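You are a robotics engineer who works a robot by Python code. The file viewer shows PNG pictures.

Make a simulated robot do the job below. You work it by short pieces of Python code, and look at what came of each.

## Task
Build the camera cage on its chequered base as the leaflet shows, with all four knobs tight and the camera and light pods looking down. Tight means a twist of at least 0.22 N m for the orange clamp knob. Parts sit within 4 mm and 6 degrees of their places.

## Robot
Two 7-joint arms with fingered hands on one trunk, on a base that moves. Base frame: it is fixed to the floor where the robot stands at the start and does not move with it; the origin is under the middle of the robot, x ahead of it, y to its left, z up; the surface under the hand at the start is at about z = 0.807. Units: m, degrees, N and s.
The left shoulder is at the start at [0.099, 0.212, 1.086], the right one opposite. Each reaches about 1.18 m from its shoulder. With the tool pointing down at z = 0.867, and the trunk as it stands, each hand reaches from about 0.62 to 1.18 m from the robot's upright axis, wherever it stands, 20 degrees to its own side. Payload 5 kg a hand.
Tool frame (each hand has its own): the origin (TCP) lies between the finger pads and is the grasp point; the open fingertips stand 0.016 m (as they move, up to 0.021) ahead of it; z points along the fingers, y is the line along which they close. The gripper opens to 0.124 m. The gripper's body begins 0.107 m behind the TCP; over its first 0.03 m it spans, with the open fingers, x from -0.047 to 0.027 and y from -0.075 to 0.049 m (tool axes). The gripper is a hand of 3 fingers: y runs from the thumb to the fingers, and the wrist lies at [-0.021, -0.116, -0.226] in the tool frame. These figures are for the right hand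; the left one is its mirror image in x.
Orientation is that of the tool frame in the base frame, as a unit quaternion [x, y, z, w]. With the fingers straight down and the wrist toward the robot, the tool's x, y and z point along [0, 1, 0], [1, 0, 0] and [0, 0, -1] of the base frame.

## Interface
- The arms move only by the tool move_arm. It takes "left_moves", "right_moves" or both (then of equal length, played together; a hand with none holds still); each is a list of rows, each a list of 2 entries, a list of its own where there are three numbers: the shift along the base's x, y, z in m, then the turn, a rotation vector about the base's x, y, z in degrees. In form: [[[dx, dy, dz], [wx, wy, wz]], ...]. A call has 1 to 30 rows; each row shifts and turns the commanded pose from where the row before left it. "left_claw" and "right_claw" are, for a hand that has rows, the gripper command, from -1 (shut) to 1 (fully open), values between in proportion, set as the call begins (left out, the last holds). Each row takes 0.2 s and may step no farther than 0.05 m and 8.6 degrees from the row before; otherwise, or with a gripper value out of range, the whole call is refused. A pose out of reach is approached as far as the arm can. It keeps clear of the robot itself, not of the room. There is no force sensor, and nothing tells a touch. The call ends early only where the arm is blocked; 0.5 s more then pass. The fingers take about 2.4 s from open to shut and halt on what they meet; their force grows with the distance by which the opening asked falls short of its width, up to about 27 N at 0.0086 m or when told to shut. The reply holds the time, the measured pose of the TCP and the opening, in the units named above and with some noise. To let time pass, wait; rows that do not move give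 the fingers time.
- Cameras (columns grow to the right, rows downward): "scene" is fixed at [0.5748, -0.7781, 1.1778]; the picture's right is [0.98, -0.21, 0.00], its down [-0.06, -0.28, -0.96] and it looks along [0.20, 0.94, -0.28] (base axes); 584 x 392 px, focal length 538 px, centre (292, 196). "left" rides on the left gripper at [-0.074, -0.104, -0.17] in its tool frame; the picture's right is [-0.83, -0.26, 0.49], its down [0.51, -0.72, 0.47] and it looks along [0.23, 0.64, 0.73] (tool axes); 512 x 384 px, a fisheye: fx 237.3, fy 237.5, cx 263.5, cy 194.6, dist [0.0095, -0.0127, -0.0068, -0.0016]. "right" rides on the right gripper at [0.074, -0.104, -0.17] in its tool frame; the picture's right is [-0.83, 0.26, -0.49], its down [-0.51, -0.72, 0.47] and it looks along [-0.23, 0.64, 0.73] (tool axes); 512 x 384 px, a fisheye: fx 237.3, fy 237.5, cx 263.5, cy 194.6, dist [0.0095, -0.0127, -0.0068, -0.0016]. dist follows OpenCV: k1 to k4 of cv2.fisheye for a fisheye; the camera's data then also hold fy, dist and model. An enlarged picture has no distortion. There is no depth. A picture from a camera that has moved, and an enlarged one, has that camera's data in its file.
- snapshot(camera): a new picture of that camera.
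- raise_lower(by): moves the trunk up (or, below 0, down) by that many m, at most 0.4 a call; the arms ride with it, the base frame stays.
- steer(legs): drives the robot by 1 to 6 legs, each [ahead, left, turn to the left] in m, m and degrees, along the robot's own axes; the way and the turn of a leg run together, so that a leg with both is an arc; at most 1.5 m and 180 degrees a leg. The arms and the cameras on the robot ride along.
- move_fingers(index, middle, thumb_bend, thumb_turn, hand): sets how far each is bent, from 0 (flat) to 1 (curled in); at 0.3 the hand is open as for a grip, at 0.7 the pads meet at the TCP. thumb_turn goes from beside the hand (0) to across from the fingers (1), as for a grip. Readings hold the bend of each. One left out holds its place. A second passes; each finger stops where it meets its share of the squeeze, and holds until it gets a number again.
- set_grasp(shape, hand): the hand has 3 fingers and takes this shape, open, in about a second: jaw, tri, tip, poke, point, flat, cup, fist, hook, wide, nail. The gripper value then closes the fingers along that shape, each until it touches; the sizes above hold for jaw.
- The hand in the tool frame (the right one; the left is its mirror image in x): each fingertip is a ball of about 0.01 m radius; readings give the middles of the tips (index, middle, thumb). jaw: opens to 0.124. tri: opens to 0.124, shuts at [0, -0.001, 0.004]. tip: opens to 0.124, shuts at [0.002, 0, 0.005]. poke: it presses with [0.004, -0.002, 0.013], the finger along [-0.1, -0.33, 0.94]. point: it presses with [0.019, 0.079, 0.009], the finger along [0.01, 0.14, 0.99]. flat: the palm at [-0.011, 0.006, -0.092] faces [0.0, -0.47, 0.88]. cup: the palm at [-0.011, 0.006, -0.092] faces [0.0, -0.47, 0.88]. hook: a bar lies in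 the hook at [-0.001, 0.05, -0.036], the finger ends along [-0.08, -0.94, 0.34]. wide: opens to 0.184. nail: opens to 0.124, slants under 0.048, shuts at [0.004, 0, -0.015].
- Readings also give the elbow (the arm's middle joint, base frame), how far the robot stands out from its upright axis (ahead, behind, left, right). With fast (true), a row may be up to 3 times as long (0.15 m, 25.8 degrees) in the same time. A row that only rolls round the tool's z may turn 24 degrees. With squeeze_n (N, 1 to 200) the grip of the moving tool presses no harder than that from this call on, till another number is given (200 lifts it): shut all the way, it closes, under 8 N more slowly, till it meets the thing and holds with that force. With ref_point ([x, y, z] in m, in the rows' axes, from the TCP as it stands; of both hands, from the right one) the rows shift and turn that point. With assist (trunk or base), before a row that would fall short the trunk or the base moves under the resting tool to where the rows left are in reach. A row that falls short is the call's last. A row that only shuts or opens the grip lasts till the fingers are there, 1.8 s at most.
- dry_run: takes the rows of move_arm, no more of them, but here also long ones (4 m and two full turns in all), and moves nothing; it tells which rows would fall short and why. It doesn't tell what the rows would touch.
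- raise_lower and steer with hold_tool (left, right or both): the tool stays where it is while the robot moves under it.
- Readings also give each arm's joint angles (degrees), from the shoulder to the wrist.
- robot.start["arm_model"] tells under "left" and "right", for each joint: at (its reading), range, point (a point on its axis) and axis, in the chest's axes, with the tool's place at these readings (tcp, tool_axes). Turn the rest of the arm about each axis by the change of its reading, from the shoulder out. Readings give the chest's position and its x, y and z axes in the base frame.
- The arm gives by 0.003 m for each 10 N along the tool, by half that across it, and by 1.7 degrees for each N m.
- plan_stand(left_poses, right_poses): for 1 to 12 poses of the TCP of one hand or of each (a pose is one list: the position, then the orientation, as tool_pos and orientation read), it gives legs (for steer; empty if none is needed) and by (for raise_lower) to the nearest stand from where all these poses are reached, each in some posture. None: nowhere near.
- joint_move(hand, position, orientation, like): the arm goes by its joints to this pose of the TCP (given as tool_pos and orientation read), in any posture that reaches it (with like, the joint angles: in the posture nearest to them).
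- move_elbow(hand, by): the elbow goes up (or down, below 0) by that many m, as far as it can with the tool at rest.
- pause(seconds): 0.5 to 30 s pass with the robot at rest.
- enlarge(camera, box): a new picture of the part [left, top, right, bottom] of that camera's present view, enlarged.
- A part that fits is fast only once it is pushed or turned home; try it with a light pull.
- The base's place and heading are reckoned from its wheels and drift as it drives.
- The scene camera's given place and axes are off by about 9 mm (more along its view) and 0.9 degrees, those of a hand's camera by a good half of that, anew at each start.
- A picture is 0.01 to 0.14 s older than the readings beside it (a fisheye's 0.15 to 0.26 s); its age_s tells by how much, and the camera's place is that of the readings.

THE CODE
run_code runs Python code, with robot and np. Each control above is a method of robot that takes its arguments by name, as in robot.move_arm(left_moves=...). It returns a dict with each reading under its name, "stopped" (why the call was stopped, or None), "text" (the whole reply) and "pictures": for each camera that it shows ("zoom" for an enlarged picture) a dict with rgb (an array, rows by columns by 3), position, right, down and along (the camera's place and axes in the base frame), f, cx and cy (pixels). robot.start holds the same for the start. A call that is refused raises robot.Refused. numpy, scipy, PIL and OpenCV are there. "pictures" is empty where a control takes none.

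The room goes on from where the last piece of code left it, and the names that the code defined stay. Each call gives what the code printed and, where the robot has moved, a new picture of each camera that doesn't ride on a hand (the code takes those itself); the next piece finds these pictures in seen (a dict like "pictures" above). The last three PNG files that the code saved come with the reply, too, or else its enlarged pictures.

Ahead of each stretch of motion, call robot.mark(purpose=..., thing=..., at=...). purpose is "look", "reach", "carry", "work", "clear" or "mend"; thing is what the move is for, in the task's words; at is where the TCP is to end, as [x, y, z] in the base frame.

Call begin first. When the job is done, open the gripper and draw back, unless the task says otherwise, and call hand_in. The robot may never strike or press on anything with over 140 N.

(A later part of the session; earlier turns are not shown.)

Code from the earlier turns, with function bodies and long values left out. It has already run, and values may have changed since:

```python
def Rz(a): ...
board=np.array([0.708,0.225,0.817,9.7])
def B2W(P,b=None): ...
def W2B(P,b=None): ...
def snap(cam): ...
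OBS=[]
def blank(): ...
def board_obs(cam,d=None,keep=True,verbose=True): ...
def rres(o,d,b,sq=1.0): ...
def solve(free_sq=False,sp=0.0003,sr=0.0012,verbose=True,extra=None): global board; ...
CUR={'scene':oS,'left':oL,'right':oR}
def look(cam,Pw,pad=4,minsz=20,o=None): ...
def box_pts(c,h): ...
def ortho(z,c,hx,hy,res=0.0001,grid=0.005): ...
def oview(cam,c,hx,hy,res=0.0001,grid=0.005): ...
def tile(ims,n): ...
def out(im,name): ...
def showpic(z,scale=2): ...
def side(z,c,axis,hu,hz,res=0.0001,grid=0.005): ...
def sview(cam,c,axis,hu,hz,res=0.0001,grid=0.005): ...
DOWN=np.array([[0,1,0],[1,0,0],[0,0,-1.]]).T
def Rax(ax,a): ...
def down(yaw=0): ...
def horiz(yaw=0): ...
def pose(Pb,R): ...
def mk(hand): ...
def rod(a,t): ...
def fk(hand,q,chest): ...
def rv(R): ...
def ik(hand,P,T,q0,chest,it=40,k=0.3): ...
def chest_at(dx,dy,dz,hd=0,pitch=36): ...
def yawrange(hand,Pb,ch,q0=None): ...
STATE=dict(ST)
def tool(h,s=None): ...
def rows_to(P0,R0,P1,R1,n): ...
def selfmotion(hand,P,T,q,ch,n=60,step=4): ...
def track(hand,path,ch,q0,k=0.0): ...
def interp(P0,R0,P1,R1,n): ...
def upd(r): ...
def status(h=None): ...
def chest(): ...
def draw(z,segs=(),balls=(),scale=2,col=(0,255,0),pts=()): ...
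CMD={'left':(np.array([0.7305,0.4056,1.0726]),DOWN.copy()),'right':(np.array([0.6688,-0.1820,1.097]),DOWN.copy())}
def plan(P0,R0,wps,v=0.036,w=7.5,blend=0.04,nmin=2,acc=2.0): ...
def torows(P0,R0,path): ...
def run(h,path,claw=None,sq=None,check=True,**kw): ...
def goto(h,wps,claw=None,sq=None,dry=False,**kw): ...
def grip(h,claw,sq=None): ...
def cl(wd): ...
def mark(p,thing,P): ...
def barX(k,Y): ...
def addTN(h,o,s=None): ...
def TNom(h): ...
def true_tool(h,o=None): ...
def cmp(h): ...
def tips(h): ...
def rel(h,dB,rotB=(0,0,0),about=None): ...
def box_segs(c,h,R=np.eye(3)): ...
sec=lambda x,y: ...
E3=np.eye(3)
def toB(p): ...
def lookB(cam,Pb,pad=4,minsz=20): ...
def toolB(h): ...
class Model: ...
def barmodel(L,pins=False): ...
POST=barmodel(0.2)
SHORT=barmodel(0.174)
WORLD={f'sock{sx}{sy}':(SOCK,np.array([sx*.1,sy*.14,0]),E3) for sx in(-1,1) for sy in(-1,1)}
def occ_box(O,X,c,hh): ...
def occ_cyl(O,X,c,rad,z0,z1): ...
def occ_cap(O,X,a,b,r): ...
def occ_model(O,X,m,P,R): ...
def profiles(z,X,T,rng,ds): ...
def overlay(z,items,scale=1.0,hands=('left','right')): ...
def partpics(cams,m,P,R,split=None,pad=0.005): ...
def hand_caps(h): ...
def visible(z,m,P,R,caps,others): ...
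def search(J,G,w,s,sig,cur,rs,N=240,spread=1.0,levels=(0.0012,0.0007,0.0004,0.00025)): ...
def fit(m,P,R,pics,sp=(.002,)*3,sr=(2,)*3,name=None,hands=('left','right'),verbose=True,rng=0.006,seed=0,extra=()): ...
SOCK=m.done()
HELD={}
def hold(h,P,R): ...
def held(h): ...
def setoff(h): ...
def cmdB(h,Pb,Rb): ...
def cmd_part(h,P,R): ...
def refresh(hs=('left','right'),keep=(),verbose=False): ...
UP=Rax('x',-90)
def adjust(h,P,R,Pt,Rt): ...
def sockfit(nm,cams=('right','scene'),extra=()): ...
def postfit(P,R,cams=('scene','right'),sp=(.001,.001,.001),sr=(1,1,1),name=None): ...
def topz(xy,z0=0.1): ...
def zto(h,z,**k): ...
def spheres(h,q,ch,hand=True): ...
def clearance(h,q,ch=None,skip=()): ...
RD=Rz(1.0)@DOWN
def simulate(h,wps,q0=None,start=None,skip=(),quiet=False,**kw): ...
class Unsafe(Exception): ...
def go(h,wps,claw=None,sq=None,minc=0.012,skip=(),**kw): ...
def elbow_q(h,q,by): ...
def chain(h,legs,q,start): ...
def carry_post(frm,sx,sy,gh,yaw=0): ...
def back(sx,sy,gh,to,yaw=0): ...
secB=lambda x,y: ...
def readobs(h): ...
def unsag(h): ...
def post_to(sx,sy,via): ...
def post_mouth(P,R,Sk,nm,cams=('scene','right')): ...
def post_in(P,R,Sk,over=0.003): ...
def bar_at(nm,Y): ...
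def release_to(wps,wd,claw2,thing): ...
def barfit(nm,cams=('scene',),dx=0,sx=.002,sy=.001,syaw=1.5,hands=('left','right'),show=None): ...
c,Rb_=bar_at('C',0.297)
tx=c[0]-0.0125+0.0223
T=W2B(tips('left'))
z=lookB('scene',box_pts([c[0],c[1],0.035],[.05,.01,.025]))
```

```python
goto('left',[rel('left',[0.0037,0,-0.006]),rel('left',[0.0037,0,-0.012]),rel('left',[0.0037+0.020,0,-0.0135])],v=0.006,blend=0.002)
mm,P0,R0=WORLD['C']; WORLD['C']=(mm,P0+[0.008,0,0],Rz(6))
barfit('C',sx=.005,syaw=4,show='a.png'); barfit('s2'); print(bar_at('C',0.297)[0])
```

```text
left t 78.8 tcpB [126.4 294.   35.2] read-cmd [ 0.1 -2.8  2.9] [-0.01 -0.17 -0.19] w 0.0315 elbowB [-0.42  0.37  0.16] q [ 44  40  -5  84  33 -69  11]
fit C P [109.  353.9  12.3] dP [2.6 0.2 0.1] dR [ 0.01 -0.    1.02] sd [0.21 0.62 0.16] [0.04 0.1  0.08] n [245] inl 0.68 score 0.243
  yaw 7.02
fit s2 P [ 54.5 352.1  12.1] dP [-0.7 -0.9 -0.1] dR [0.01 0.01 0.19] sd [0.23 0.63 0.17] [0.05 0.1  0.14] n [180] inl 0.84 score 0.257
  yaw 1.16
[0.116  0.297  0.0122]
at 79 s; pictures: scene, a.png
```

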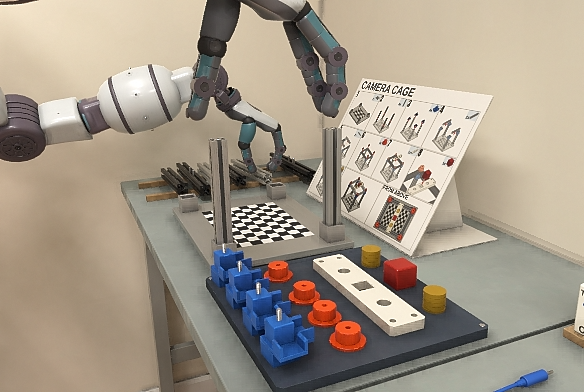

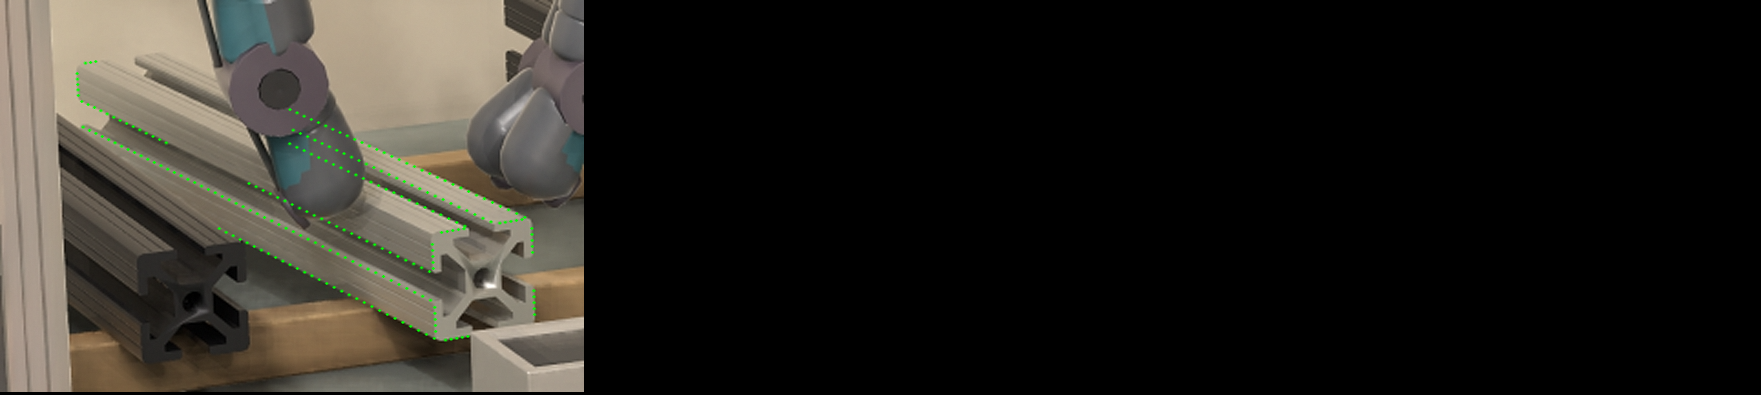

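```python
cz=W2B(CMD['left'][0])[2]
goto('left',[rel('left',[-0.001,0,0.004]),rel('left',[-0.0075,-0.001,0.003],[0,0,6]),rel('left',[-0.0075,-0.001,0.0165-cz],[0,0,6])],v=0.007,w=3,blend=0.002)
z=lookB('scene',box_pts([0.115,0.29,0.025],[.05,.03,.02])); i1=showpic(z,1.0)
def lift_post(nm,thing,dest,Yc,yaw):
    grip('left',-1); print(STATE['left_fingertips'])
    del WORLD[nm]; mark('carry',thing,B2W(dest))
    goto('left',[rel('left',[0,0,0.06])],v=0.025); refresh(); cmp('left'); setoff('left')
    Pt,Rt=toolB('left'); d=Yc-Pt[1]; Rp=Rz(yaw-1)@Rax('x',-d*60); Pp=Pt+[-0.002,0,-0.006]+Rp[:,1]*d; pics=partpics(['left'],POST,Pp,Rp,2)+partpics(['scene'],POST,Pp,Rp)
    P,R=fit(POST,Pp,Rp,pics,sp=(.002,.002,.002),sr=(1.2,2,1.5),rng=0.008); print(np.degrees(rv(R))); hold('left',P,R); print(HELD['left'][0],STATE['left_fingertips'])
    return [overlay(z,[(POST,P,R)],0.8) for z in pics]
if W2B(STATE['left_tool_pos'])[2]<0.0205:
    out(tile([i1]+lift_post('C','third post',[0.1,0.145,0.16],0.354,7),2),'a.png')
else: out(i1,'a.png')
```

```text
left t 80.6 tcpB [119.8 296.7  16.7] read-cmd [1.  0.9 0.2] [-0.08 -0.07 -0.  ] w 0.0315 elbowB [-0.43  0.36  0.15] q [ 42  38  -4  86  28 -70  18]
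left t 81.9 tcpB [119.8 296.7  16.5] read-cmd [1.  0.9 0. ] [-0.09 -0.24 -0.  ] w 0.0211 elbowB [-0.43  0.36  0.15] q [ 42  38  -4  86  28 -70  18]
[[-0.0081, 0.0187, 0.0053], [0.0163, 0.0203, 0.005], [0.0004, -0.0193, 0.0032]]
left t 83.3 tcpB [120.2 294.9  75.8] read-cmd [ 1.4 -0.9 -0.7] [0.17 0.16 0.09] w 0.0204 elbowB [-0.41  0.38  0.17] q [ 44  40  -4  89  29 -76  19]
left no board: readings used
left true tcpB [120.3 295.   76.1] true-cmd [ 1.5 -0.8 -0.4] [0.11 0.05 0.08]
fit None P [110.2 354.7  67.9] dP [-1.9  1.1  1.4] dR [ 0.99  1.08 -0.09] sd [0.08 0.12 0.09] [0.07 0.35 0.05] n [107, 140, 233] inl 0.72 score 0.238
[-2.4901  0.8418  5.9345]
[ 0.0605 -0.0029  0.0082] [[-0.0081, 0.0187, 0.0053], [0.0152, 0.0202, 0.0048], [0.0004, -0.0193, 0.0032]]
at 83 s; pictures: scene, a.png
```

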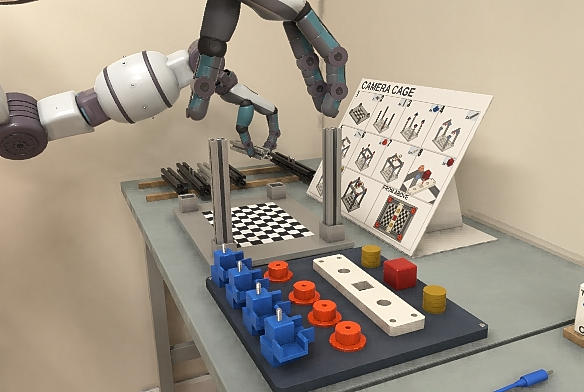

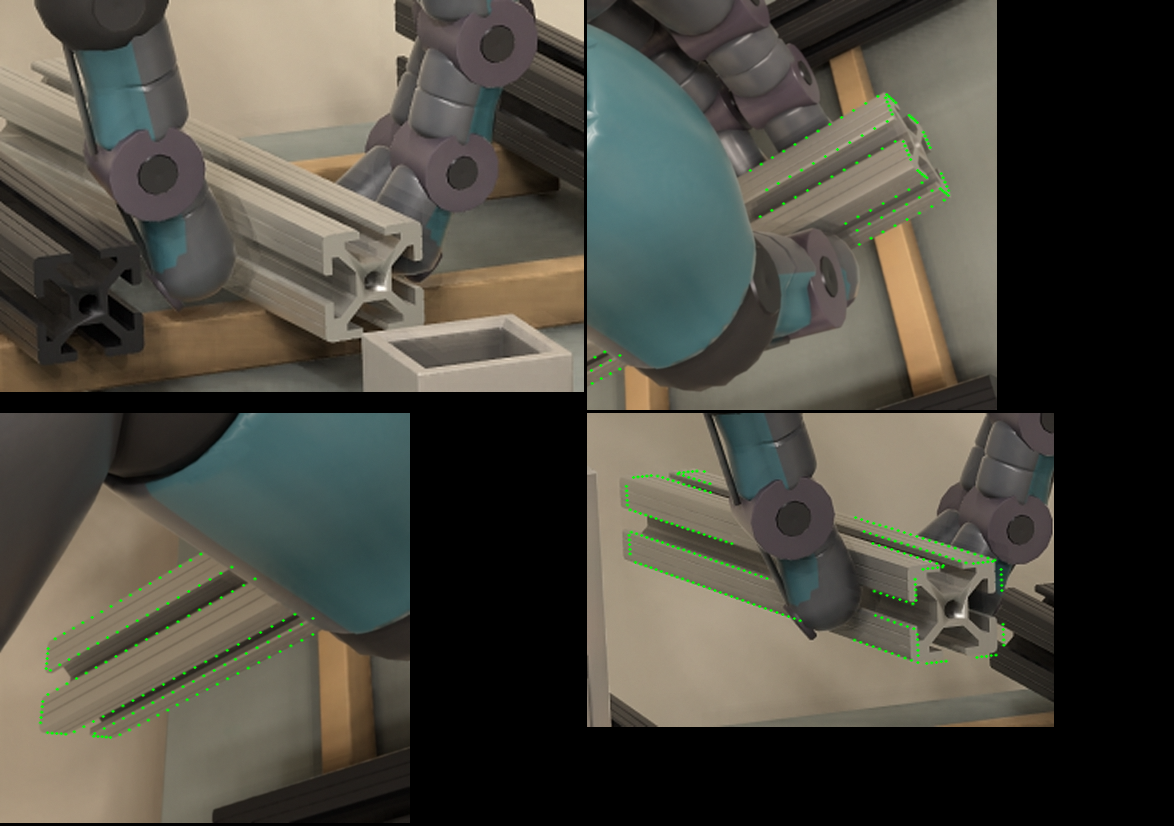

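```python
P,R=post_to(1,1,[cmdB('left',[0.11,0.22,0.20],Rz(3)@Rax('x',-40)@DOWN)])
P,R,pics=postfit(P,R,sp=(.002,.002,.002),sr=(1.5,1.5,1.5)); Sk=sockfit('sock11',extra=[(POST,P,R)]); print(STATE['left_fingertips'])
out(tile([overlay(z,[(POST,P,R)],0.7) for z in pics],4),'a.png'); print(clearance('left',STATE['left_joint angles'])[:3])
```

```text
sim 15 rows q [ 43  16  29  80  86 -75  19] err 0.0000 margin 36 elbow [-0.42  0.21  0.08] [('s1', (0.049, 'fore')), ('table', (0.063, 'fore')), ('L1', (0.069, 'fore'))]
left t 86.7 tcpB [103.7 147.  198.8] read-cmd [1.4 0.5 0.9] [0.18 0.13 0.08] w 0.0203 elbowB [-0.42  0.21  0.09] q [ 44  15  29  80  86 -75  19]
fit None P [ 99.9 141.2 137.2] dP [-0.5 -1.  -1.1] dR [-0.06 -0.08 -0.31] sd [0.2  0.5  0.14] [0.31 0.12 0.37] n [177, 187, 198] inl 0.73 score 0.310
  tilt [-0.05  0.18 -0.25] bottom [ 99.6 141.1  37.2]
fit sock11 P [100.3 139.7  -0.2] dP [ 0.3 -0.3 -0.2] dR [-0. -0.  0.] sd [0.27 0.66 0.23] [0.05 0.05 0.05] n [60, 66] inl 0.54 score 0.212
[[-0.008, 0.0196, 0.005], [0.0152, 0.0202, 0.0048], [0.0004, -0.0193, 0.0032]]
[(np.float64(0.049), 's1', 'fore'), (np.float64(0.064), 'table', 'fore'), (np.float64(0.069), 'L1', 'fore')]
at 87 s; pictures: scene, a.png
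```

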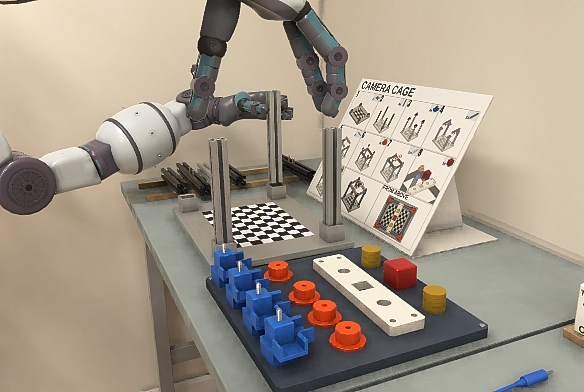

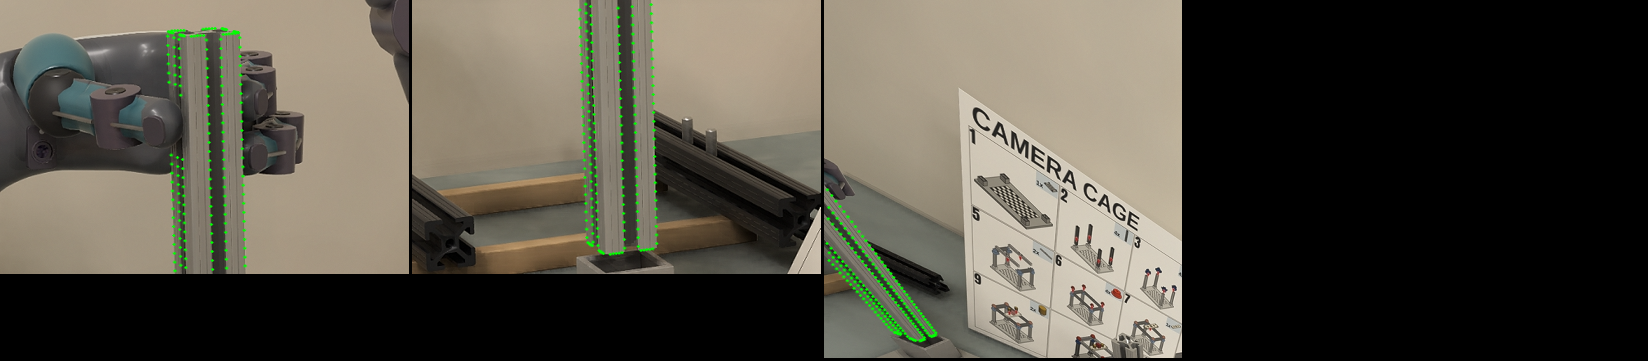

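```python
def recal():
    old=board.copy(); solve(sp=0.0005,sr=0.0018)
    for h in('scene','left','right'):
        o=CUR[h]
        if len(o['idx']) and not any(o is k for k in OBS): CUR[h]=board_obs(h,keep=False,verbose=False) or readobs(h)
        elif not len(o['idx']): CUR[h]=readobs(h)
    setoff('left');setoff('right')
print(len(CUR['left']['idx'])); recal(); cmp('left')
P,R,pics=postfit(P,R,('left','scene')); Sk=sockfit('sock11',('left','scene'),extra=[(POST,P,R)])
out(tile([overlay(z,[(POST,P,R),(SOCK,Sk,E3)],0.9) for z in pics[1::2]],4),'a.png')
```

```text
37
board [0.7072 0.2209 0.8151 9.951 ] sd [0.0022 0.0005 0.0005 0.0791] sq 1.0000000181138233 9.999828664222367e-06
scene [-6.63  1.14  6.76] [ 0.609  0.062 -1.184] sd [2.1 0.7 1. ]
left [-1.28 -1.95 -5.61] [0.758 0.208 0.203] sd [0.8 1.6 1.7]
right [ 4.56  1.62 13.3 ] [0.169 0.365 0.045] sd [0.6 1.7 1.5]
left true tcpB [104.2 147.8 198. ] true-cmd [2.  0.4 0.1] [0.1  0.29 0.12]
fit None P [ 99.9 142.  137.2] dP [-0.   0.8 -0.1] dR [-0.51  0.16  0.21] sd [0.04 0.1  0.08] [0.07 0.04 0.29] n [106, 144, 180, 185] inl 0.77 score 0.300
  tilt [-0.56  0.34 -0.04] bottom [ 99.3 141.   37.2]
fit sock11 P [100.2 140.1  -0.2] dP [ 0.2  0.1 -0.2] dR [-0. -0.  0.] sd [0.09 0.17 0.12] [0.05 0.05 0.05] n [44, 67] inl 0.82 score 0.297
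at 87 s; pictures: none, as the robot has not moved
```

```python
P,R,Sk=post_mouth(P,R,Sk,'sock11',('left','scene'))
e=P+R@[0,0.1,0]-Sk
if np.abs(e[:2]).max()<0.0022:
    zz,z=post_in(P,R,Sk); print('post z',zz,STATE['left_fingertips']); out(showpic(z,0.8),'a.png')
```

```text
sim 3 rows q [ 43  15  29  80  86 -75  18] err 0.0000 margin 38 elbow [-0.42  0.21  0.08] [('s1', (0.046, 'fore')), ('table', (0.06, 'fore')), ('L1', (0.067, 'fore'))]
left t 87.5 tcpB [102.6 144.3 193.8] read-cmd [ 0.5 -0.7  1.2] [-0.13 -0.07 -0.02] w 0.0203 elbowB [-0.42  0.21  0.08] q [ 43  15  29  80  86 -75  17]
fit None P [100. 140. 132.] dP [-0.1 -0.1  0.3] dR [-0.01 -0.36 -0.07] sd [0.04 0.1  0.08] [0.07 0.04 0.28] n [107, 144, 180, 185] inl 0.79 score 0.302
  tilt [-0.01 -0.36 -0.07] bottom [100.6 140.   32. ]
fit sock11 P [100.1 139.9  -0.2] dP [ 0.1 -0.1 -0.2] dR [-0. -0.  0.] sd [0.09 0.18 0.14] [0.05 0.05 0.05] n [46, 61] inl 0.78 score 0.280
  err bottom [ 0.6  0.2 32.2]
 sim 3 rows q [ 43  14  29  76  86 -75  14] err 0.0000 margin 37 elbow [-0.42  0.2   0.08] [('s1', (0.023, 'fore')), ('table', (0.04, 'fore')), ('L1', (0.047, 'fore'))]
left t 89.7 tcpB [103.3 145.1 160.7] read-cmd [0.9 0.3 3.3] [ 0.15 -0.27 -0.03] w 0.0203 elbowB [-0.42  0.2   0.08] q [ 43  14  29  76  86 -75  14]
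post z -0.51 [[-0.008, 0.0196, 0.005], [0.0152, 0.0202, 0.0048], [0.0004, -0.0193, 0.0032]]
at 90 s; pictures: scene, a.png
```

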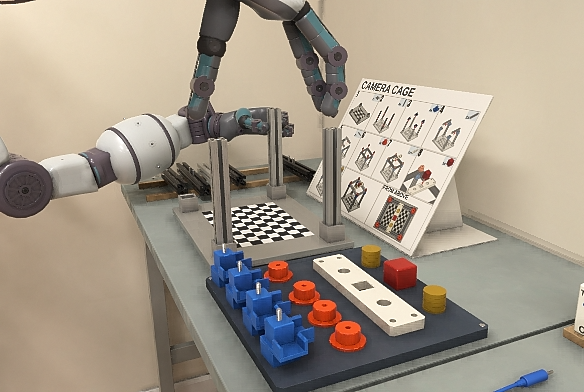

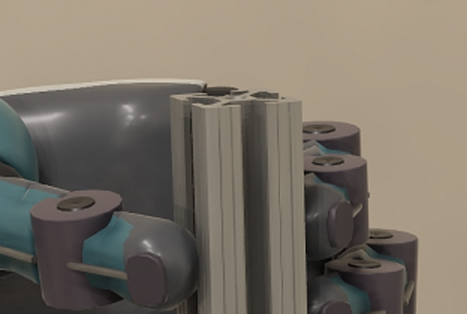

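```python
WORLD['postFL']=(POST,np.array([0.1,0.14,0.1]),UP)
mark('clear','third post',B2W([0.1,0.19,0.165]))
run('left',[rel('left',[0,0,0.002]),rel('left',[0,0,0.0025]),rel('left',[0,0,0.0025])],claw=cl(0.046))
c,Rb_=bar_at('B',0.352); print(c)
go('left',[rel('left',[0,0.04,0.003]),cmdB('left',[0.05,0.25,0.165],Rax('x',-45)@DOWN)],minc=0.008)
print('post z',topz([0.1,0.14])[0]); barfit('B'); barfit('s2'); c,Rb_=bar_at('B',0.352)
mark('reach','fourth post',B2W([c[0],c[1],0.018]))
go('left',[cmdB('left',[c[0]+0.003,c[1],0.09],Rb_@DOWN),cmdB('left',[c[0]+0.003,c[1],0.046],Rb_@DOWN)],claw=cl(0.028))
refresh(keep=('left',),verbose=True); cmp('left'); setoff('left'); T=W2B(tips('left')); print(T*1000,c,STATE['left_bend'])
z=lookB('scene',box_pts([c[0],c[1],0.04],[.05,.01,.025])); out(draw(z,segs=secB(c[0],c[1]),balls=[(t,0.01) for t in T],scale=1.4),'a.png')
```

```text
left t 90.7 tcpB [103.4 145.1 160.4] read-cmd [1.  0.3 0.5] [0.23 0.01 0.02] w 0.0329 elbowB [-0.42  0.2   0.08] q [ 43  15  29  76  86 -75  14]
[0.0057 0.352  0.0122]
 sim 9 rows q [ 36  33  21  93  68 -80  14] err 0.0000 margin 35 elbow [-0.46  0.35  0.12] [('s1', (0.026, 'fore')), ('table', (0.043, 'fore')), ('L1', (0.049, 'fore'))]
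left t 93.1 tcpB [ 47.  250.  165.8] read-cmd [-0.9  0.4  0.9] [ 0.26 -0.25  0.13] w 0.0434 elbowB [-0.46  0.35  0.12] q [ 36  33  22  93  67 -80  14]
post z -0.44
fit B P [  4.3 352.5  12.1] dP [-1.4 -0.8 -0.1] dR [-0.01 -0.   -0.09] sd [0.2  0.78 0.17] [0.05 0.1  0.13] n [181] inl 0.72 score 0.220
  yaw 0.81
fit s2 P [ 54.6 352.3  12.2] dP [0.  0.2 0. ] dR [-0.    0.   -0.08] sd [0.23 0.63 0.17] [0.05 0.1  0.14] n [174] inl 0.75 score 0.302
  yaw 1.08
 sim 9 rows q [ 24  41  12 101  37 -74   9] err 0.0000 margin 35 elbow [-0.53  0.41  0.14] [('wall', (0.05, 'elbow')), ('B', (0.087, 'hand')), ('s2', (0.088, 'hand'))]
left t 95.3 tcpB [  5.7 350.5  46.6] read-cmd [ 0.4 -1.1  0.7] [0.16 0.04 0.23] w 0.0271 elbowB [-0.53  0.41  0.14] q [ 24  42  12 102  36 -74  10]
left board n 20 rms mrad 0.037 d-CAL mm [-1.05 -0.   -0.43] deg [ 0.107  0.04  -0.021]
right board n 53 rms mrad 0.161 d-CAL mm [-0.31 -0.78 -0.12] deg [0.081 0.005 0.02 ]
left true tcpB [  5.7 351.4  47.7] true-cmd [ 0.4 -0.2  1.8] [0.14 0.06 0.33]
[[ 28.902  344.5728  43.1839]
 [ 29.3927 367.4853  43.1028]
 [-19.8302 351.3016  44.0929]] [0.0043 0.352  0.0122] [0.61, 0.61, 0.61, 1.0]
at 95 s; pictures: scene, a.png
```

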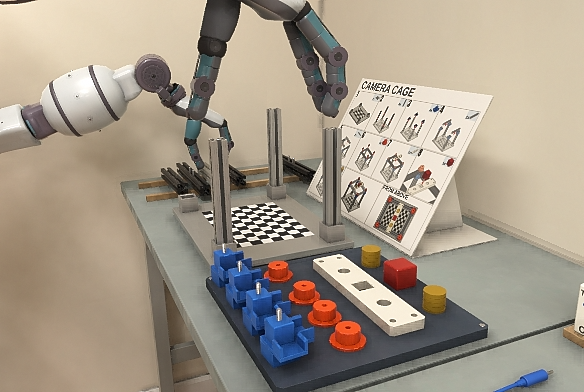

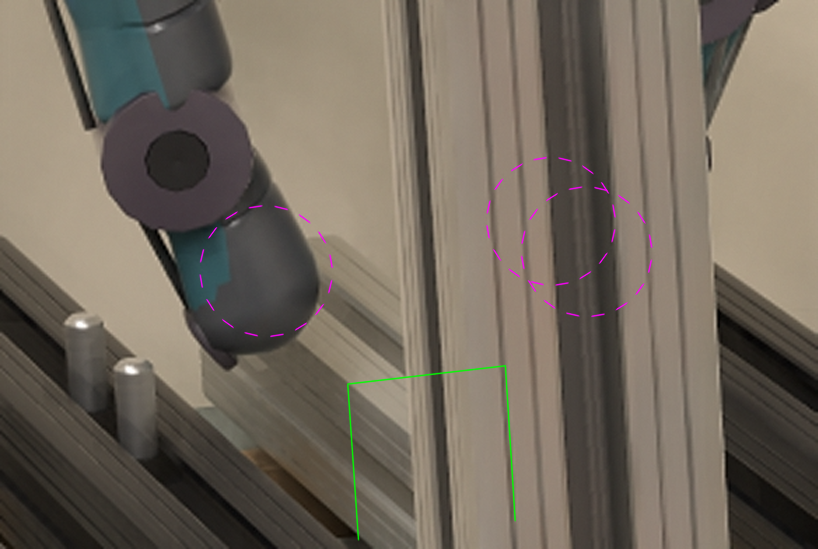

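```python
barfit('B',('scene','left')); c,Rb_=bar_at('B',0.352); dx=0.0021+(c[0]-0.0043); print(dx)
goto('left',[rel('left',[dx,0,-0.008]),rel('left',[dx,0,-0.017])],v=0.008)
r=upd(robot.move_fingers(hand='left',index=0.50,middle=0.50)); print(STATE['left_fingertips'],STATE['left_bend'])
refresh(); barfit('s2',('scene','left'),dx=0.013,sx=.004,syaw=3,show='a.png'); barfit('B',('scene','left')); barfit('L1',('scene','left'))
```

```text
fit B P [  4.8 354.   12.1] dP [ 0.5  1.5 -0.1] dR [-0.  -0.   0.5] sd [0.13 0.15 0.16] [0.05 0.1  0.08] n [125, 216] inl 0.60 score 0.212
  yaw 1.31
0.002607761000565163
left t 96.5 tcpB [  6.9 351.1  30.1] read-cmd [-0.9 -0.4  1.2] [ 0.15 -0.12  0.06] w 0.0272 elbowB [-0.54  0.41  0.14] q [ 24  41  11 100  36 -72   9]
[[-0.0089, 0.0394, 0.0046], [0.0174, 0.0436, 0.0075], [0.0004, -0.0255, 0.0035]] [0.5, 0.47, 0.61, 1.0]
fit s2 P [ 68.  354.4  12.1] dP [ 0.4  2.1 -0.1] dR [ 0.02 -0.   -5.68] sd [0.19 0.15 0.14] [0.05 0.1  0.14] n [188, 147] inl 0.50 score 0.150
  yaw -4.59
fit B P [  4.8 354.1  12.1] dP [ 0.   0.1 -0.1] dR [-0.01  0.   -0.02] sd [0.13 0.13 0.15] [0.05 0.1  0.09] n [87, 222] inl 0.70 score 0.226
  yaw 1.29
fit L1 P [-44.9 352.1  11.9] dP [-0.6 -0.4 -0.3] dR [-0.02 -0.01  0.23] sd [0.07 0.3  0.1 ] [0.03 0.1  0.03] n [444, 417] inl 0.66 score 0.233
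  yaw 1.13
at 98 s; pictures: scene, a.png
```

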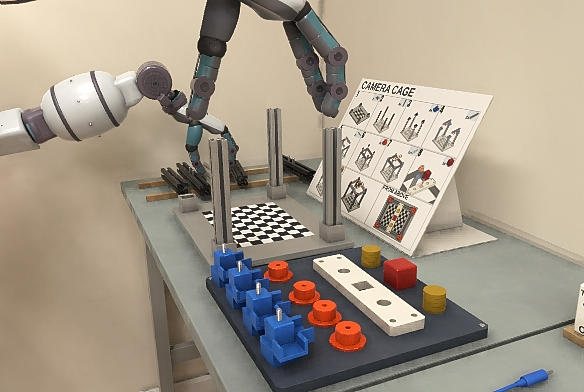

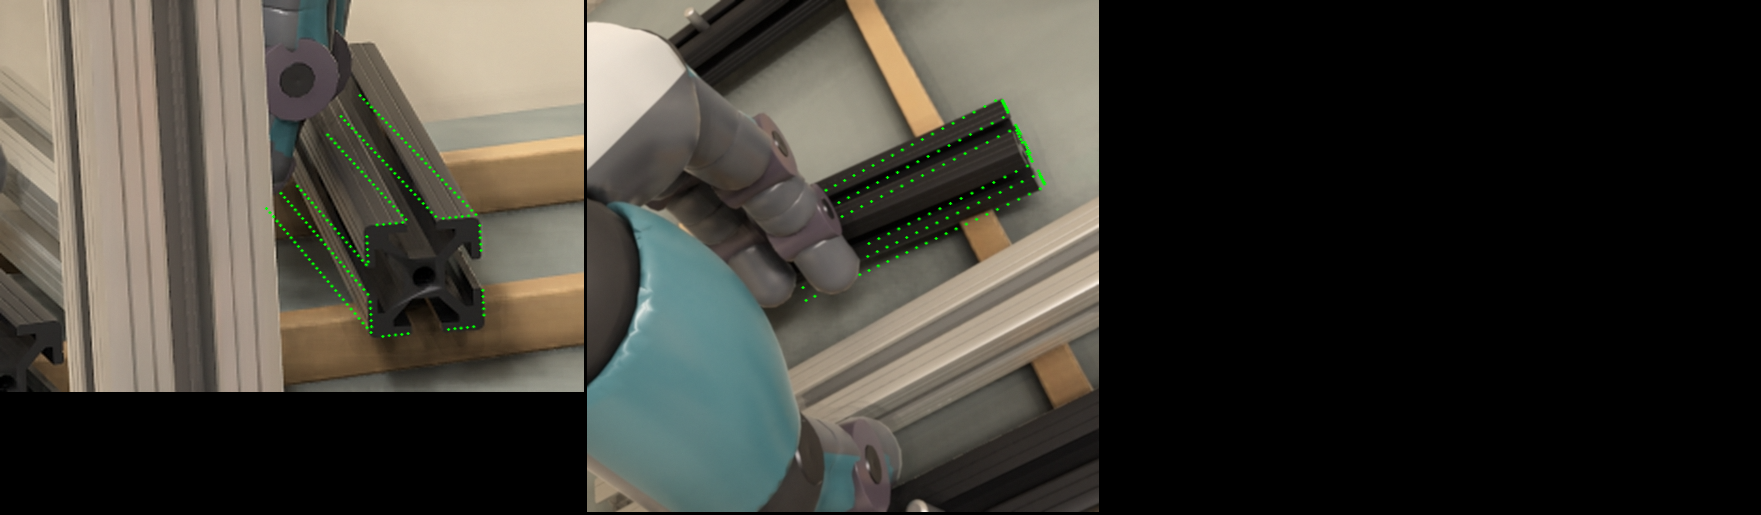

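```python
WORLD['s2']=(SHORT,np.array([0.070,0.354,0.0122]),Rz(-6.5))
cz=W2B(CMD['left'][0])[2]
p0=rel('left',[0.004,0,0]); p1=rel('left',[0.008,0,-0.0005]); p2=rel('left',[0.008,0,0.0163-cz])
run('left',[p0,p1,p1]+plan(*p1,[p2],v=0.005),claw=cl(0.030))
refresh(); z=lookB('left',box_pts([0.012,0.34,0.02],[.05,.05,.02])); i1=showpic(z,0.9)
if W2B(STATE['left_tool_pos'])[2]<0.0205:
    out(tile([i1]+lift_post('B','fourth post',[-0.1,0.145,0.102],0.354,1.3),2),'a.png')
else: out(i1,'a.png')
```

```text
left t 99.7 tcpB [ 15.6 351.6  17. ] read-cmd [-0.2 -0.   0.7] [ 0.15 -0.12  0.06] w 0.0295 elbowB [-0.53  0.4   0.13] q [ 25  40  10  98  35 -70   8]
left t 101.0 tcpB [ 15.7 351.9  16.5] read-cmd [-0.2  0.4  0.2] [ 0.15 -0.12  0.23] w 0.0179 elbowB [-0.53  0.4   0.13] q [ 25  40  10  98  35 -70   8]
[[-0.0087, 0.0188, 0.0056], [0.0157, 0.0171, 0.0053], [-0.0003, -0.0204, 0.0027]]
left t 102.3 tcpB [ 16.3 350.2  77.1] read-cmd [ 0.4 -1.4  0.8] [ 0.15 -0.12  0.06] w 0.0181 elbowB [-0.52  0.41  0.15] q [ 27  43  11 102  37 -76  10]
left true tcpB [ 15.5 351.2  77.3] true-cmd [-0.4 -0.3  1. ] [ 0.18 -0.18  0.27]
fit None P [ 10.8 352.1  71.8] dP [-2.7 -1.9  0.6] dR [-0.4  0.7  1.8] sd [0.1  0.1  0.14] [0.1  0.41 0.06] n [163, 78, 39] inl 0.79 score 0.274
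[-0.562   0.6998  2.1029]
[ 0.001  -0.0047  0.0054] [[-0.0092, 0.0181, 0.0057], [0.0156, 0.018, 0.0043], [-0.0003, -0.0204, 0.0027]]
at 102 s; pictures: scene, a.png
```

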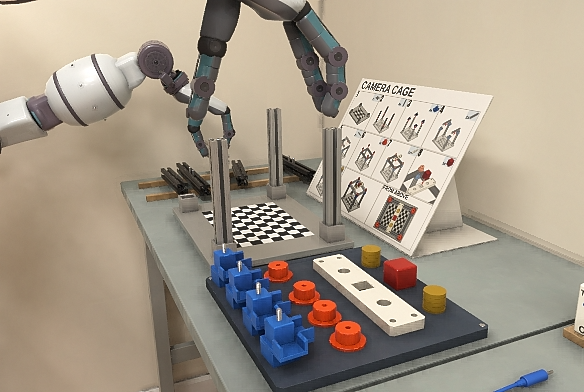

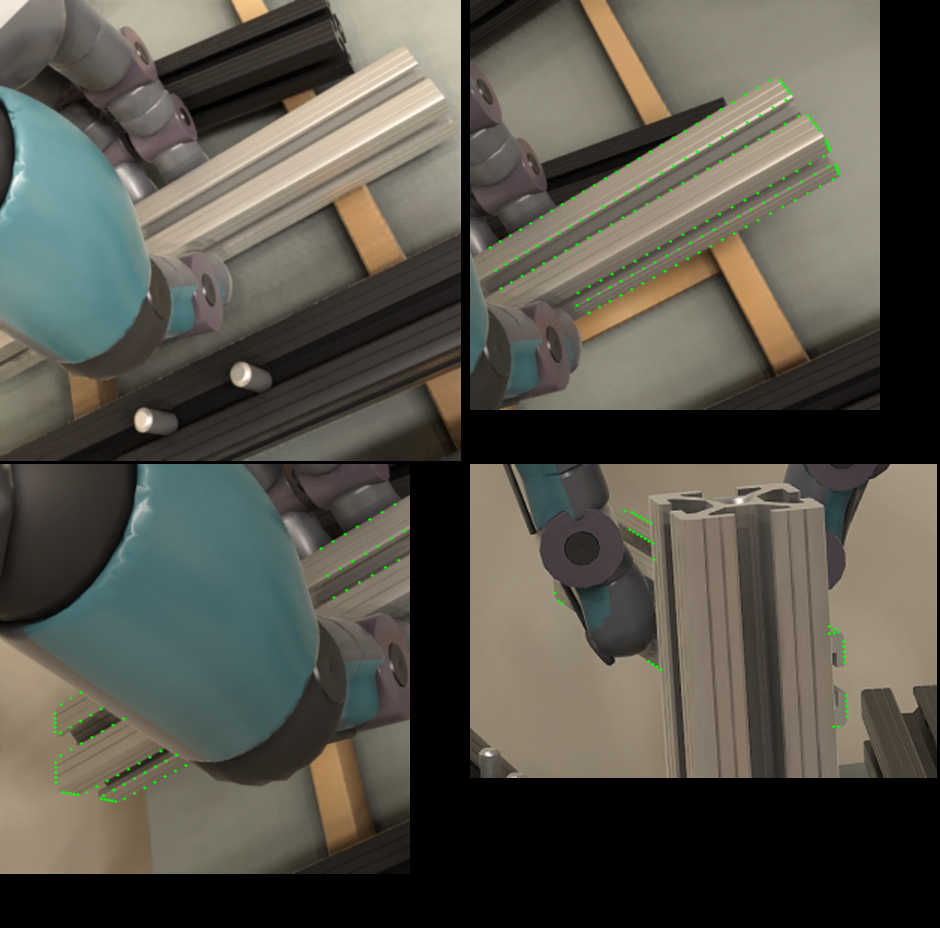

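```python
P,R=post_to(-1,1,[cmdB('left',[-0.055,0.21,0.155],Rax('x',-40)@DOWN)])
P,R,pics=postfit(P,R,('left','scene'),sp=(.002,.002,.002),sr=(1.5,1.5,1.5)); Sk=sockfit('sock-11',('left','scene'),extra=[(POST,P,R)]); print(STATE['left_fingertips'])
out(tile([overlay(z,[(POST,P,R),(SOCK,Sk,E3)],0.7) for z in pics],4),'a.png')
P,R,Sk=post_mouth(P,R,Sk,'sock-11',('left','scene')); print(clearance('left',STATE['left_joint angles'])[:3])
out(tile([showpic(lookB(cam,box_pts(Sk+[0,0,0.033],[.02,.02,.012])),0.8) for cam in('scene','left')],3),'b.png')
```

```text
sim 15 rows q [ 20   8  36 102  94 -77  16] err 0.0000 margin 31 elbow [-0.61  0.19  0.02] [('wall', (0.055, 'elbow')), ('s1', (0.071, 'hand')), ('table', (0.075, 'fore'))]
left t 105.8 tcpB [-93.3 146.3 136.7] read-cmd [ 1.7  0.4 -0.4] [ 0.29 -0.03 -0.01] w 0.0181 elbowB [-0.62  0.23  0.03] q [ 17  13  32 102  98 -71  15]
left no board: readings used
fit None P [-98.4 141.4 135.4] dP [-0.4  0.4 -0.2] dR [-0.77 -0.34 -0.31] sd [0.04 0.11 0.08] [0.08 0.04 0.27] n [163, 80, 159, 168] inl 0.75 score 0.300
  tilt [-0.71 -0.22 -0.56] bottom [-98.  140.1  35.4]
fit sock-11 P [-99.9 140.3  -0.3] dP [ 0.1  0.3 -0.3] dR [-0.   -0.    0.01] sd [0.08 0.17 0.13] [0.05 0.05 0.05] n [59, 63] inl 0.93 score 0.295
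[[-0.0092, 0.0181, 0.0057], [0.0156, 0.018, 0.0043], [-0.0003, -0.0204, 0.0027]]
 sim 3 rows q [ 16  13  32 103  98 -70  16] err 0.0000 margin 36 elbow [-0.63  0.23  0.03] [('s1', (0.069, 'hand')), ('table', (0.075, 'fore')), ('L1', (0.078, 'hand'))]
left t 106.8 tcpB [-95.3 145.4 133.3] read-cmd [ 1.3  0.7 -0.1] [-0.18  0.07 -0.22] w 0.0181 elbowB [-0.62  0.23  0.03] q [ 16  13  32 103  98 -70  16]
left no board: readings used
fit None P [-100.   139.9  132.3] dP [-0.1 -0.4  0.6] dR [-0.02  0.27  0.08] sd [0.04 0.11 0.09] [0.08 0.04 0.26] n [163, 80, 160, 168] inl 0.78 score 0.286
  tilt [-0.02  0.27  0.08] bottom [-100.5  139.9   32.3]
fit sock-11 P [-99.8 140.5   0.3] dP [0.2 0.5 0.3] dR [-0. -0.  0.] sd [0.08 0.18 0.15] [0.05 0.05 0.05] n [59, 65] inl 0.90 score 0.305
  err bottom [-0.6 -0.7 32. ]
[(np.float64(0.069), 's1', 'hand'), (np.float64(0.074), 'table', 'fore'), (np.float64(0.077), 'L1', 'hand')]
at 107 s; pictures: scene, a.png, b.png
```

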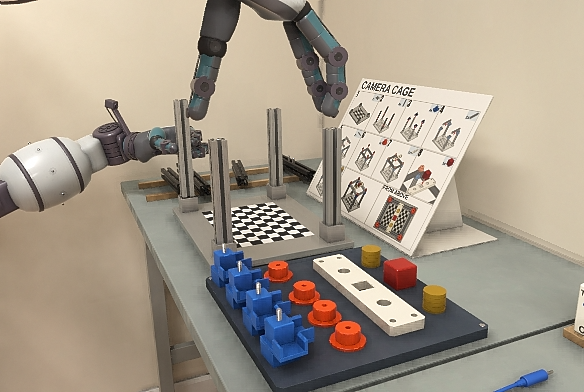

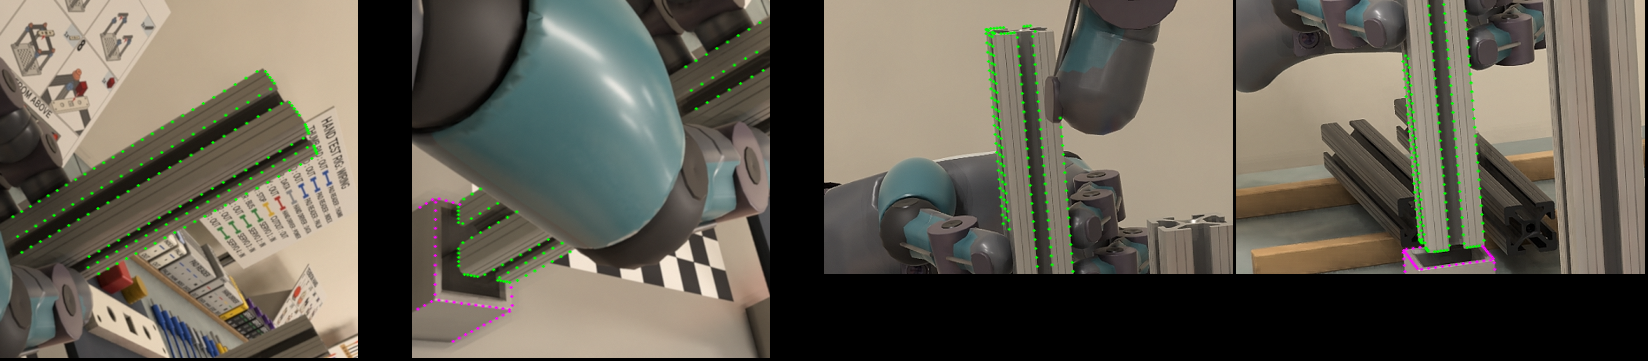

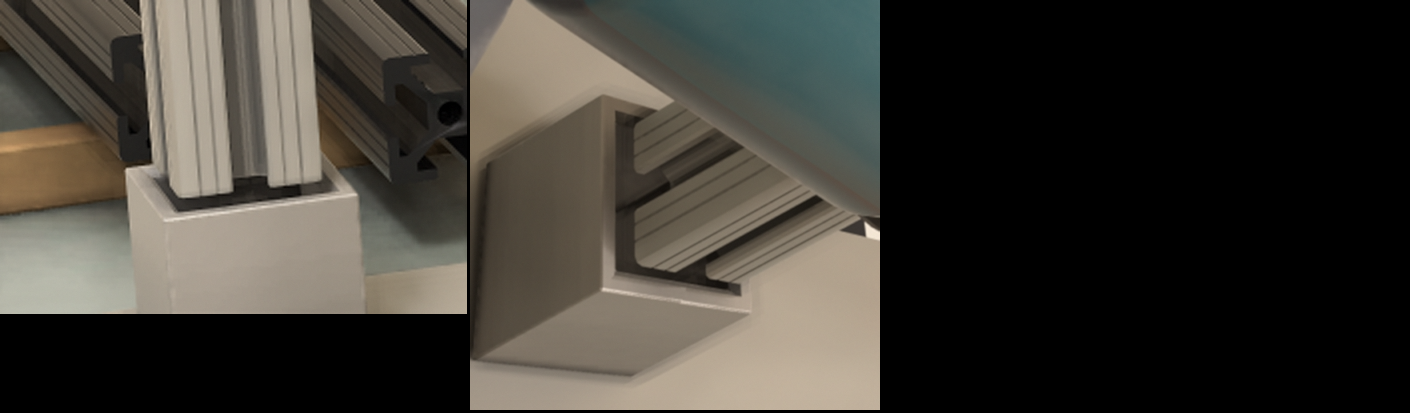

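```python
zz,z=post_in(P,R,Sk); print('post z',zz)
if abs(zz)<1:
    WORLD['postNL']=(POST,np.array([-0.1,0.14,0.1]),UP)
    mark('clear','fourth post',B2W([-0.092,0.33,0.2]))
    run('left',[rel('left',[0,0,0.002]),rel('left',[0,0,0.0025]),rel('left',[0,0,0.0025])],claw=cl(0.046))
    wl=[rel('left',[0,0.04,0.003]),cmdB('left',[-0.093,0.26,0.15],Rax('x',-45)@DOWN),cmdB('left',[-0.092,0.33,0.2],DOWN)]
    simulate('left',wl)
    go('left',wl,minc=0.008); refresh(keep=('left','right'),verbose=True)
    for k in ('postFR','postNR','postFL','postNL'): postfit(WORLD[k][1],UP,('scene','left','right'),name=k)
    out(showpic(snap('left'),1.5),'a.png')
```

```text
sim 3 rows q [ 16  12  32  99  98 -71  11] err 0.0000 margin 35 elbow [-0.63  0.22  0.03] [('s1', (0.034, 'hand')), ('table', (0.04, 'fore')), ('L1', (0.046, 'hand'))]
left t 109.1 tcpB [-96.3 144.7 101.9] read-cmd [ 0.1 -0.7  3.5] [ 0.25  0.08 -0.14] w 0.0181 elbowB [-0.64  0.24  0.03] q [ 15  14  29  99 101 -68  10]
post z -0.61
left t 110.2 tcpB [-95.5 144.1 100.9] read-cmd [ 0.9 -1.3  0. ] [ 0.25  0.08 -0.14] w 0.0346 elbowB [-0.64  0.24  0.03] q [ 15  14  29  99 101 -68  10]
 sim 15 rows q [ 10  60  23 122  52 -80  27] err 0.0000 margin 22 elbow [-0.58  0.52  0.26] [('wall', (-0.051, 'elbow')), ('s1', (0.038, 'hand')), ('table', (0.043, 'fore'))]
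 sim 15 rows q [ 10  60  23 122  52 -80  27] err 0.0000 margin 22 elbow [-0.58  0.52  0.26] [('wall', (-0.051, 'elbow')), ('s1', (0.038, 'hand')), ('table', (0.043, 'fore'))]
Traceback (most recent call last):
  File "code70", line 9, in <module>
    go('left',wl,minc=0.008); refresh(keep=('left','right'),verbose=True)
    ~~^^^^^^^^^^^^^^^^^^^^^^
  File "code49", line 14, in go
    if any(d<(0.035 if n=='wall' else minc) for n,(d,p) in W): raise Unsafe(str(W[:3]))
                                                               ^^^^^^^^^^^^^^^^^^^^^^^^
Unsafe: [('wall', (-0.051, 'elbow')), ('s1', (0.038, 'hand')), ('table', (0.043, 'fore'))]
at 110 s; pictures: scene, 623_zoom.png
```

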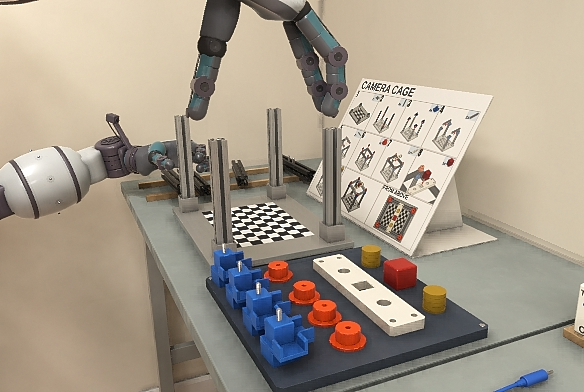

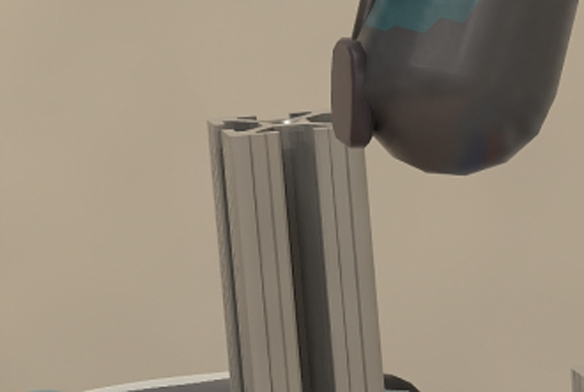

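```python
w1=[rel('left',[0,0.04,0.003]),cmdB('left',[-0.093,0.23,0.125],Rax('x',-50)@DOWN)]
q1,_,_=simulate('left',w1)
DY=lambda y:Rz(y)@DOWN
for by in (-0.06,-0.08):
    print(by); q=elbow_q('left',q1,by)
    legs=[[cmdB('left',[-0.092,0.33,0.16],DOWN)],[cmdB('left',[-0.095,0.35,0.018],DOWN)],
      [cmdB('left',[-0.09,0.35,0.2],DOWN),cmdB('left',[0,-0.14,0.3],DY(-90)),cmdB('left',[0,-0.14,0.222],DY(-90))],
      [cmdB('left',[0,-0.14,0.3],DY(-90)),cmdB('left',[0.07,0.33,0.27],DY(0)),cmdB('left',[0.07,0.35,0.018],DY(-6))],
      [cmdB('left',[0.07,0.35,0.2],DOWN),cmdB('left',[0,0.14,0.3],DY(-90)),cmdB('left',[0,0.14,0.222],DY(-90))],
      [cmdB('left',[0,0.14,0.3],DY(-90)),cmdB('left',[0.22,0.33,0.27],DY(0)),cmdB('left',[0.22,0.35,0.018],DY(0))]]
    chain('left',legs,q,w1[-1])
```

```text
sim 8 rows q [ 11  35  28 110  80 -70  18] err 0.0000 margin 34 elbow [-0.63  0.39  0.11] [('s1', (0.038, 'hand')), ('table', (0.043, 'fore')), ('L1', (0.049, 'hand'))]
-0.06
 sim 9 rows q [ 20  39  25 121  40 -92  10] err 0.0000 margin 23 elbow [-0.57  0.41  0.13] [('wall', (0.061, 'elbow')), ('postNL', (0.123, 'hand')), ('s1', (0.137, 'hand'))]
 sim 6 rows q [ 12  31  25 113  34 -78   1] err 0.0000 margin 23 elbow [-0.63  0.36  0.09] [('s1', (0.059, 'hand')), ('L1', (0.061, 'hand')), ('wall', (0.066, 'elbow'))]
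 sim 23 rows q [ 68  22 -26  94  70 -98 -37] err 0.0000 margin 14 elbow [-0.27  0.21  0.21] [('postNL', (0.037, 'fore')), ('wall', (0.044, 'elbow')), ('s1', (0.073, 'hand'))]
 sim 24 rows q [ 34  39   7  89  39 -70  -3] err 0.0000 margin 14 elbow [-0.48  0.38  0.14] [('postNL', (0.043, 'fore')), ('wall', (0.052, 'elbow')), ('s2', (0.059, 'hand'))]
 sim 21 rows q [  59   44  -13   93   86 -102  -54] err 0.0000 margin 11 elbow [-0.35  0.38  0.24] [('wall', (0.05, 'elbow')), ('s2', (0.073, 'hand')), ('table', (0.11, 'hand'))]
 sim 23 rows q [ 58  36  -7  60  35 -62  -3] err 0.0000 margin 10 elbow [-0.34  0.33  0.21] [('L2', (0.059, 'hand')), ('wall', (0.082, 'elbow')), ('table', (0.096, 'hand'))]
-0.08
 sim 9 rows q [ 25  30  29 121  34 -99   2] err 0.0000 margin 16 elbow [-0.54  0.34  0.09] [('wall', (0.087, 'fore')), ('postNL', (0.123, 'hand')), ('s1', (0.137, 'hand'))]
 sim 6 rows q [ 18  21  30 113  29 -84  -8] err 0.0000 margin 17 elbow [-0.6   0.29  0.05] [('s1', (0.059, 'hand')), ('L1', (0.061, 'hand')), ('table', (0.096, 'hand'))]
 sim 23 rows q [  65   17  -19   94   64 -104  -40] err 0.0000 margin 8 elbow [-0.28  0.17  0.19] [('postNL', (0.029, 'fore')), ('s1', (0.073, 'hand')), ('L1', (0.075, 'hand'))]
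 sim 24 rows q [ 36  30  17  89  32 -76 -12] err 0.0000 margin 8 elbow [-0.46  0.32  0.11] [('postNL', (0.034, 'fore')), ('s2', (0.059, 'hand')), ('table', (0.096, 'hand'))]
 sim 21 rows q [  58   38   -6   93   80 -108  -54] err 0.0000 margin 5 elbow [-0.34  0.35  0.21] [('s2', (0.073, 'hand')), ('wall', (0.104, 'elbow')), ('table', (0.11, 'hand'))]
 sim 23 rows q [ 58  30   5  60  27 -65  -9] err 0.0000 margin 5 elbow [-0.33  0.29  0.19] [('L2', (0.059, 'hand')), ('table', (0.096, 'hand')), ('postFL', (0.098, 'hand'))]
at 110 s; pictures: none, as the robot has not moved
```

```python
go('left',w1,minc=0.008)
r=upd(robot.move_elbow(hand='left',by=-0.065)); status('left')
go('left',[cmdB('left',[-0.092,0.33,0.16],DOWN)]); refresh(keep=('left','right'),verbose=True)
for k in ('postFR','postNR','postFL','postNL'): postfit(WORLD[k][1],UP,('scene','left','right'),name=k)
out(showpic(snap('left'),1.5),'a.png')
```

```text
sim 8 rows q [ 11  35  28 110  80 -70  18] err 0.0000 margin 34 elbow [-0.63  0.39  0.11] [('s1', (0.038, 'hand')), ('table', (0.043, 'fore')), ('L1', (0.049, 'hand'))]
left t 112.3 tcpB [-93.3 227.8 127.1] read-cmd [ 1.4 -1.5  1.8] [ 0.15 -0.19  0.16] w 0.047 elbowB [-0.62  0.39  0.11] q [ 11  34  28 110  79 -70  19]
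left tcpB [-93.7 228.4 127.1] w 0.0467 elbowB [-0.563  0.251  0.047] q [24.2, 16.6, 38.9, 110.2, 66.1, -91.3, 11.7]
t 113.8 stopped None chest [0.0322, 0.0002, 1.3133] xyh [-0.0026, -0.0003, -0.0] out [0.765, 0.26, 0.662, 0.663]
 sim 9 rows q [ 21  37  26 121  38 -94   8] err 0.0000 margin 21 elbow [-0.56  0.39  0.12] [('wall', (0.077, 'elbow')), ('postNL', (0.123, 'hand')), ('s1', (0.137, 'hand'))]
left t 116.0 tcpB [-93.4 330.5 162.1] read-cmd [0.3 1.1 1.8] [-0.02 -0.13  0.05] w 0.0467 elbowB [-0.56  0.39  0.12] q [ 21  36  26 121  38 -94   8]
left board n 32 rms mrad 0.087 d-CAL mm [-1.06  0.74  0.23] deg [ 0.176 -0.306  0.013]
right board n 48 rms mrad 0.118 d-CAL mm [ 0.6  -0.01 -1.08] deg [-0.03  -0.114 -0.049]
fit postFR P [  99.9 -139.9   99.6] dP [-0.1  0.1 -0.4] dR [-0.06  0.09  0.12] sd [0.06 0.06 0.09] [0.06 0.06 0.26] n [199, 119, 292, 235, 165] inl 0.73 score 0.276
  tilt [-0.06  0.09  0.12] bottom [  99.8 -140.    -0.4]
fit postNR P [ -99.7 -140.    99.8] dP [ 0.3 -0.  -0.2] dR [ 0.    0.03 -0.39] sd [0.1  0.21 0.17] [0.15 0.07 0.22] n [201, 126, 289, 229] inl 0.84 score 0.310
  tilt [ 0.    0.03 -0.39] bottom [ -99.7 -140.    -0.2]
fit postFL P [100.  139.9  99.8] dP [-0.  -0.1 -0.2] dR [-0.04 -0.01 -0.38] sd [0.05 0.05 0.09] [0.05 0.05 0.24] n [199, 125, 228, 164, 196] inl 0.76 score 0.300
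  tilt [-0.04 -0.01 -0.38] bottom [100.  139.8  -0.2]
fit postNL P [-99.7 140.3 100. ] dP [0.3 0.3 0. ] dR [ 0.04  0.03 -0.35] sd [0.05 0.08 0.13] [0.07 0.05 0.24] n [188, 125, 249, 181] inl 0.80 score 0.280
  tilt [ 0.04  0.03 -0.35] bottom [-99.7 140.3   0. ]
at 116 s; pictures: scene, a.png
```

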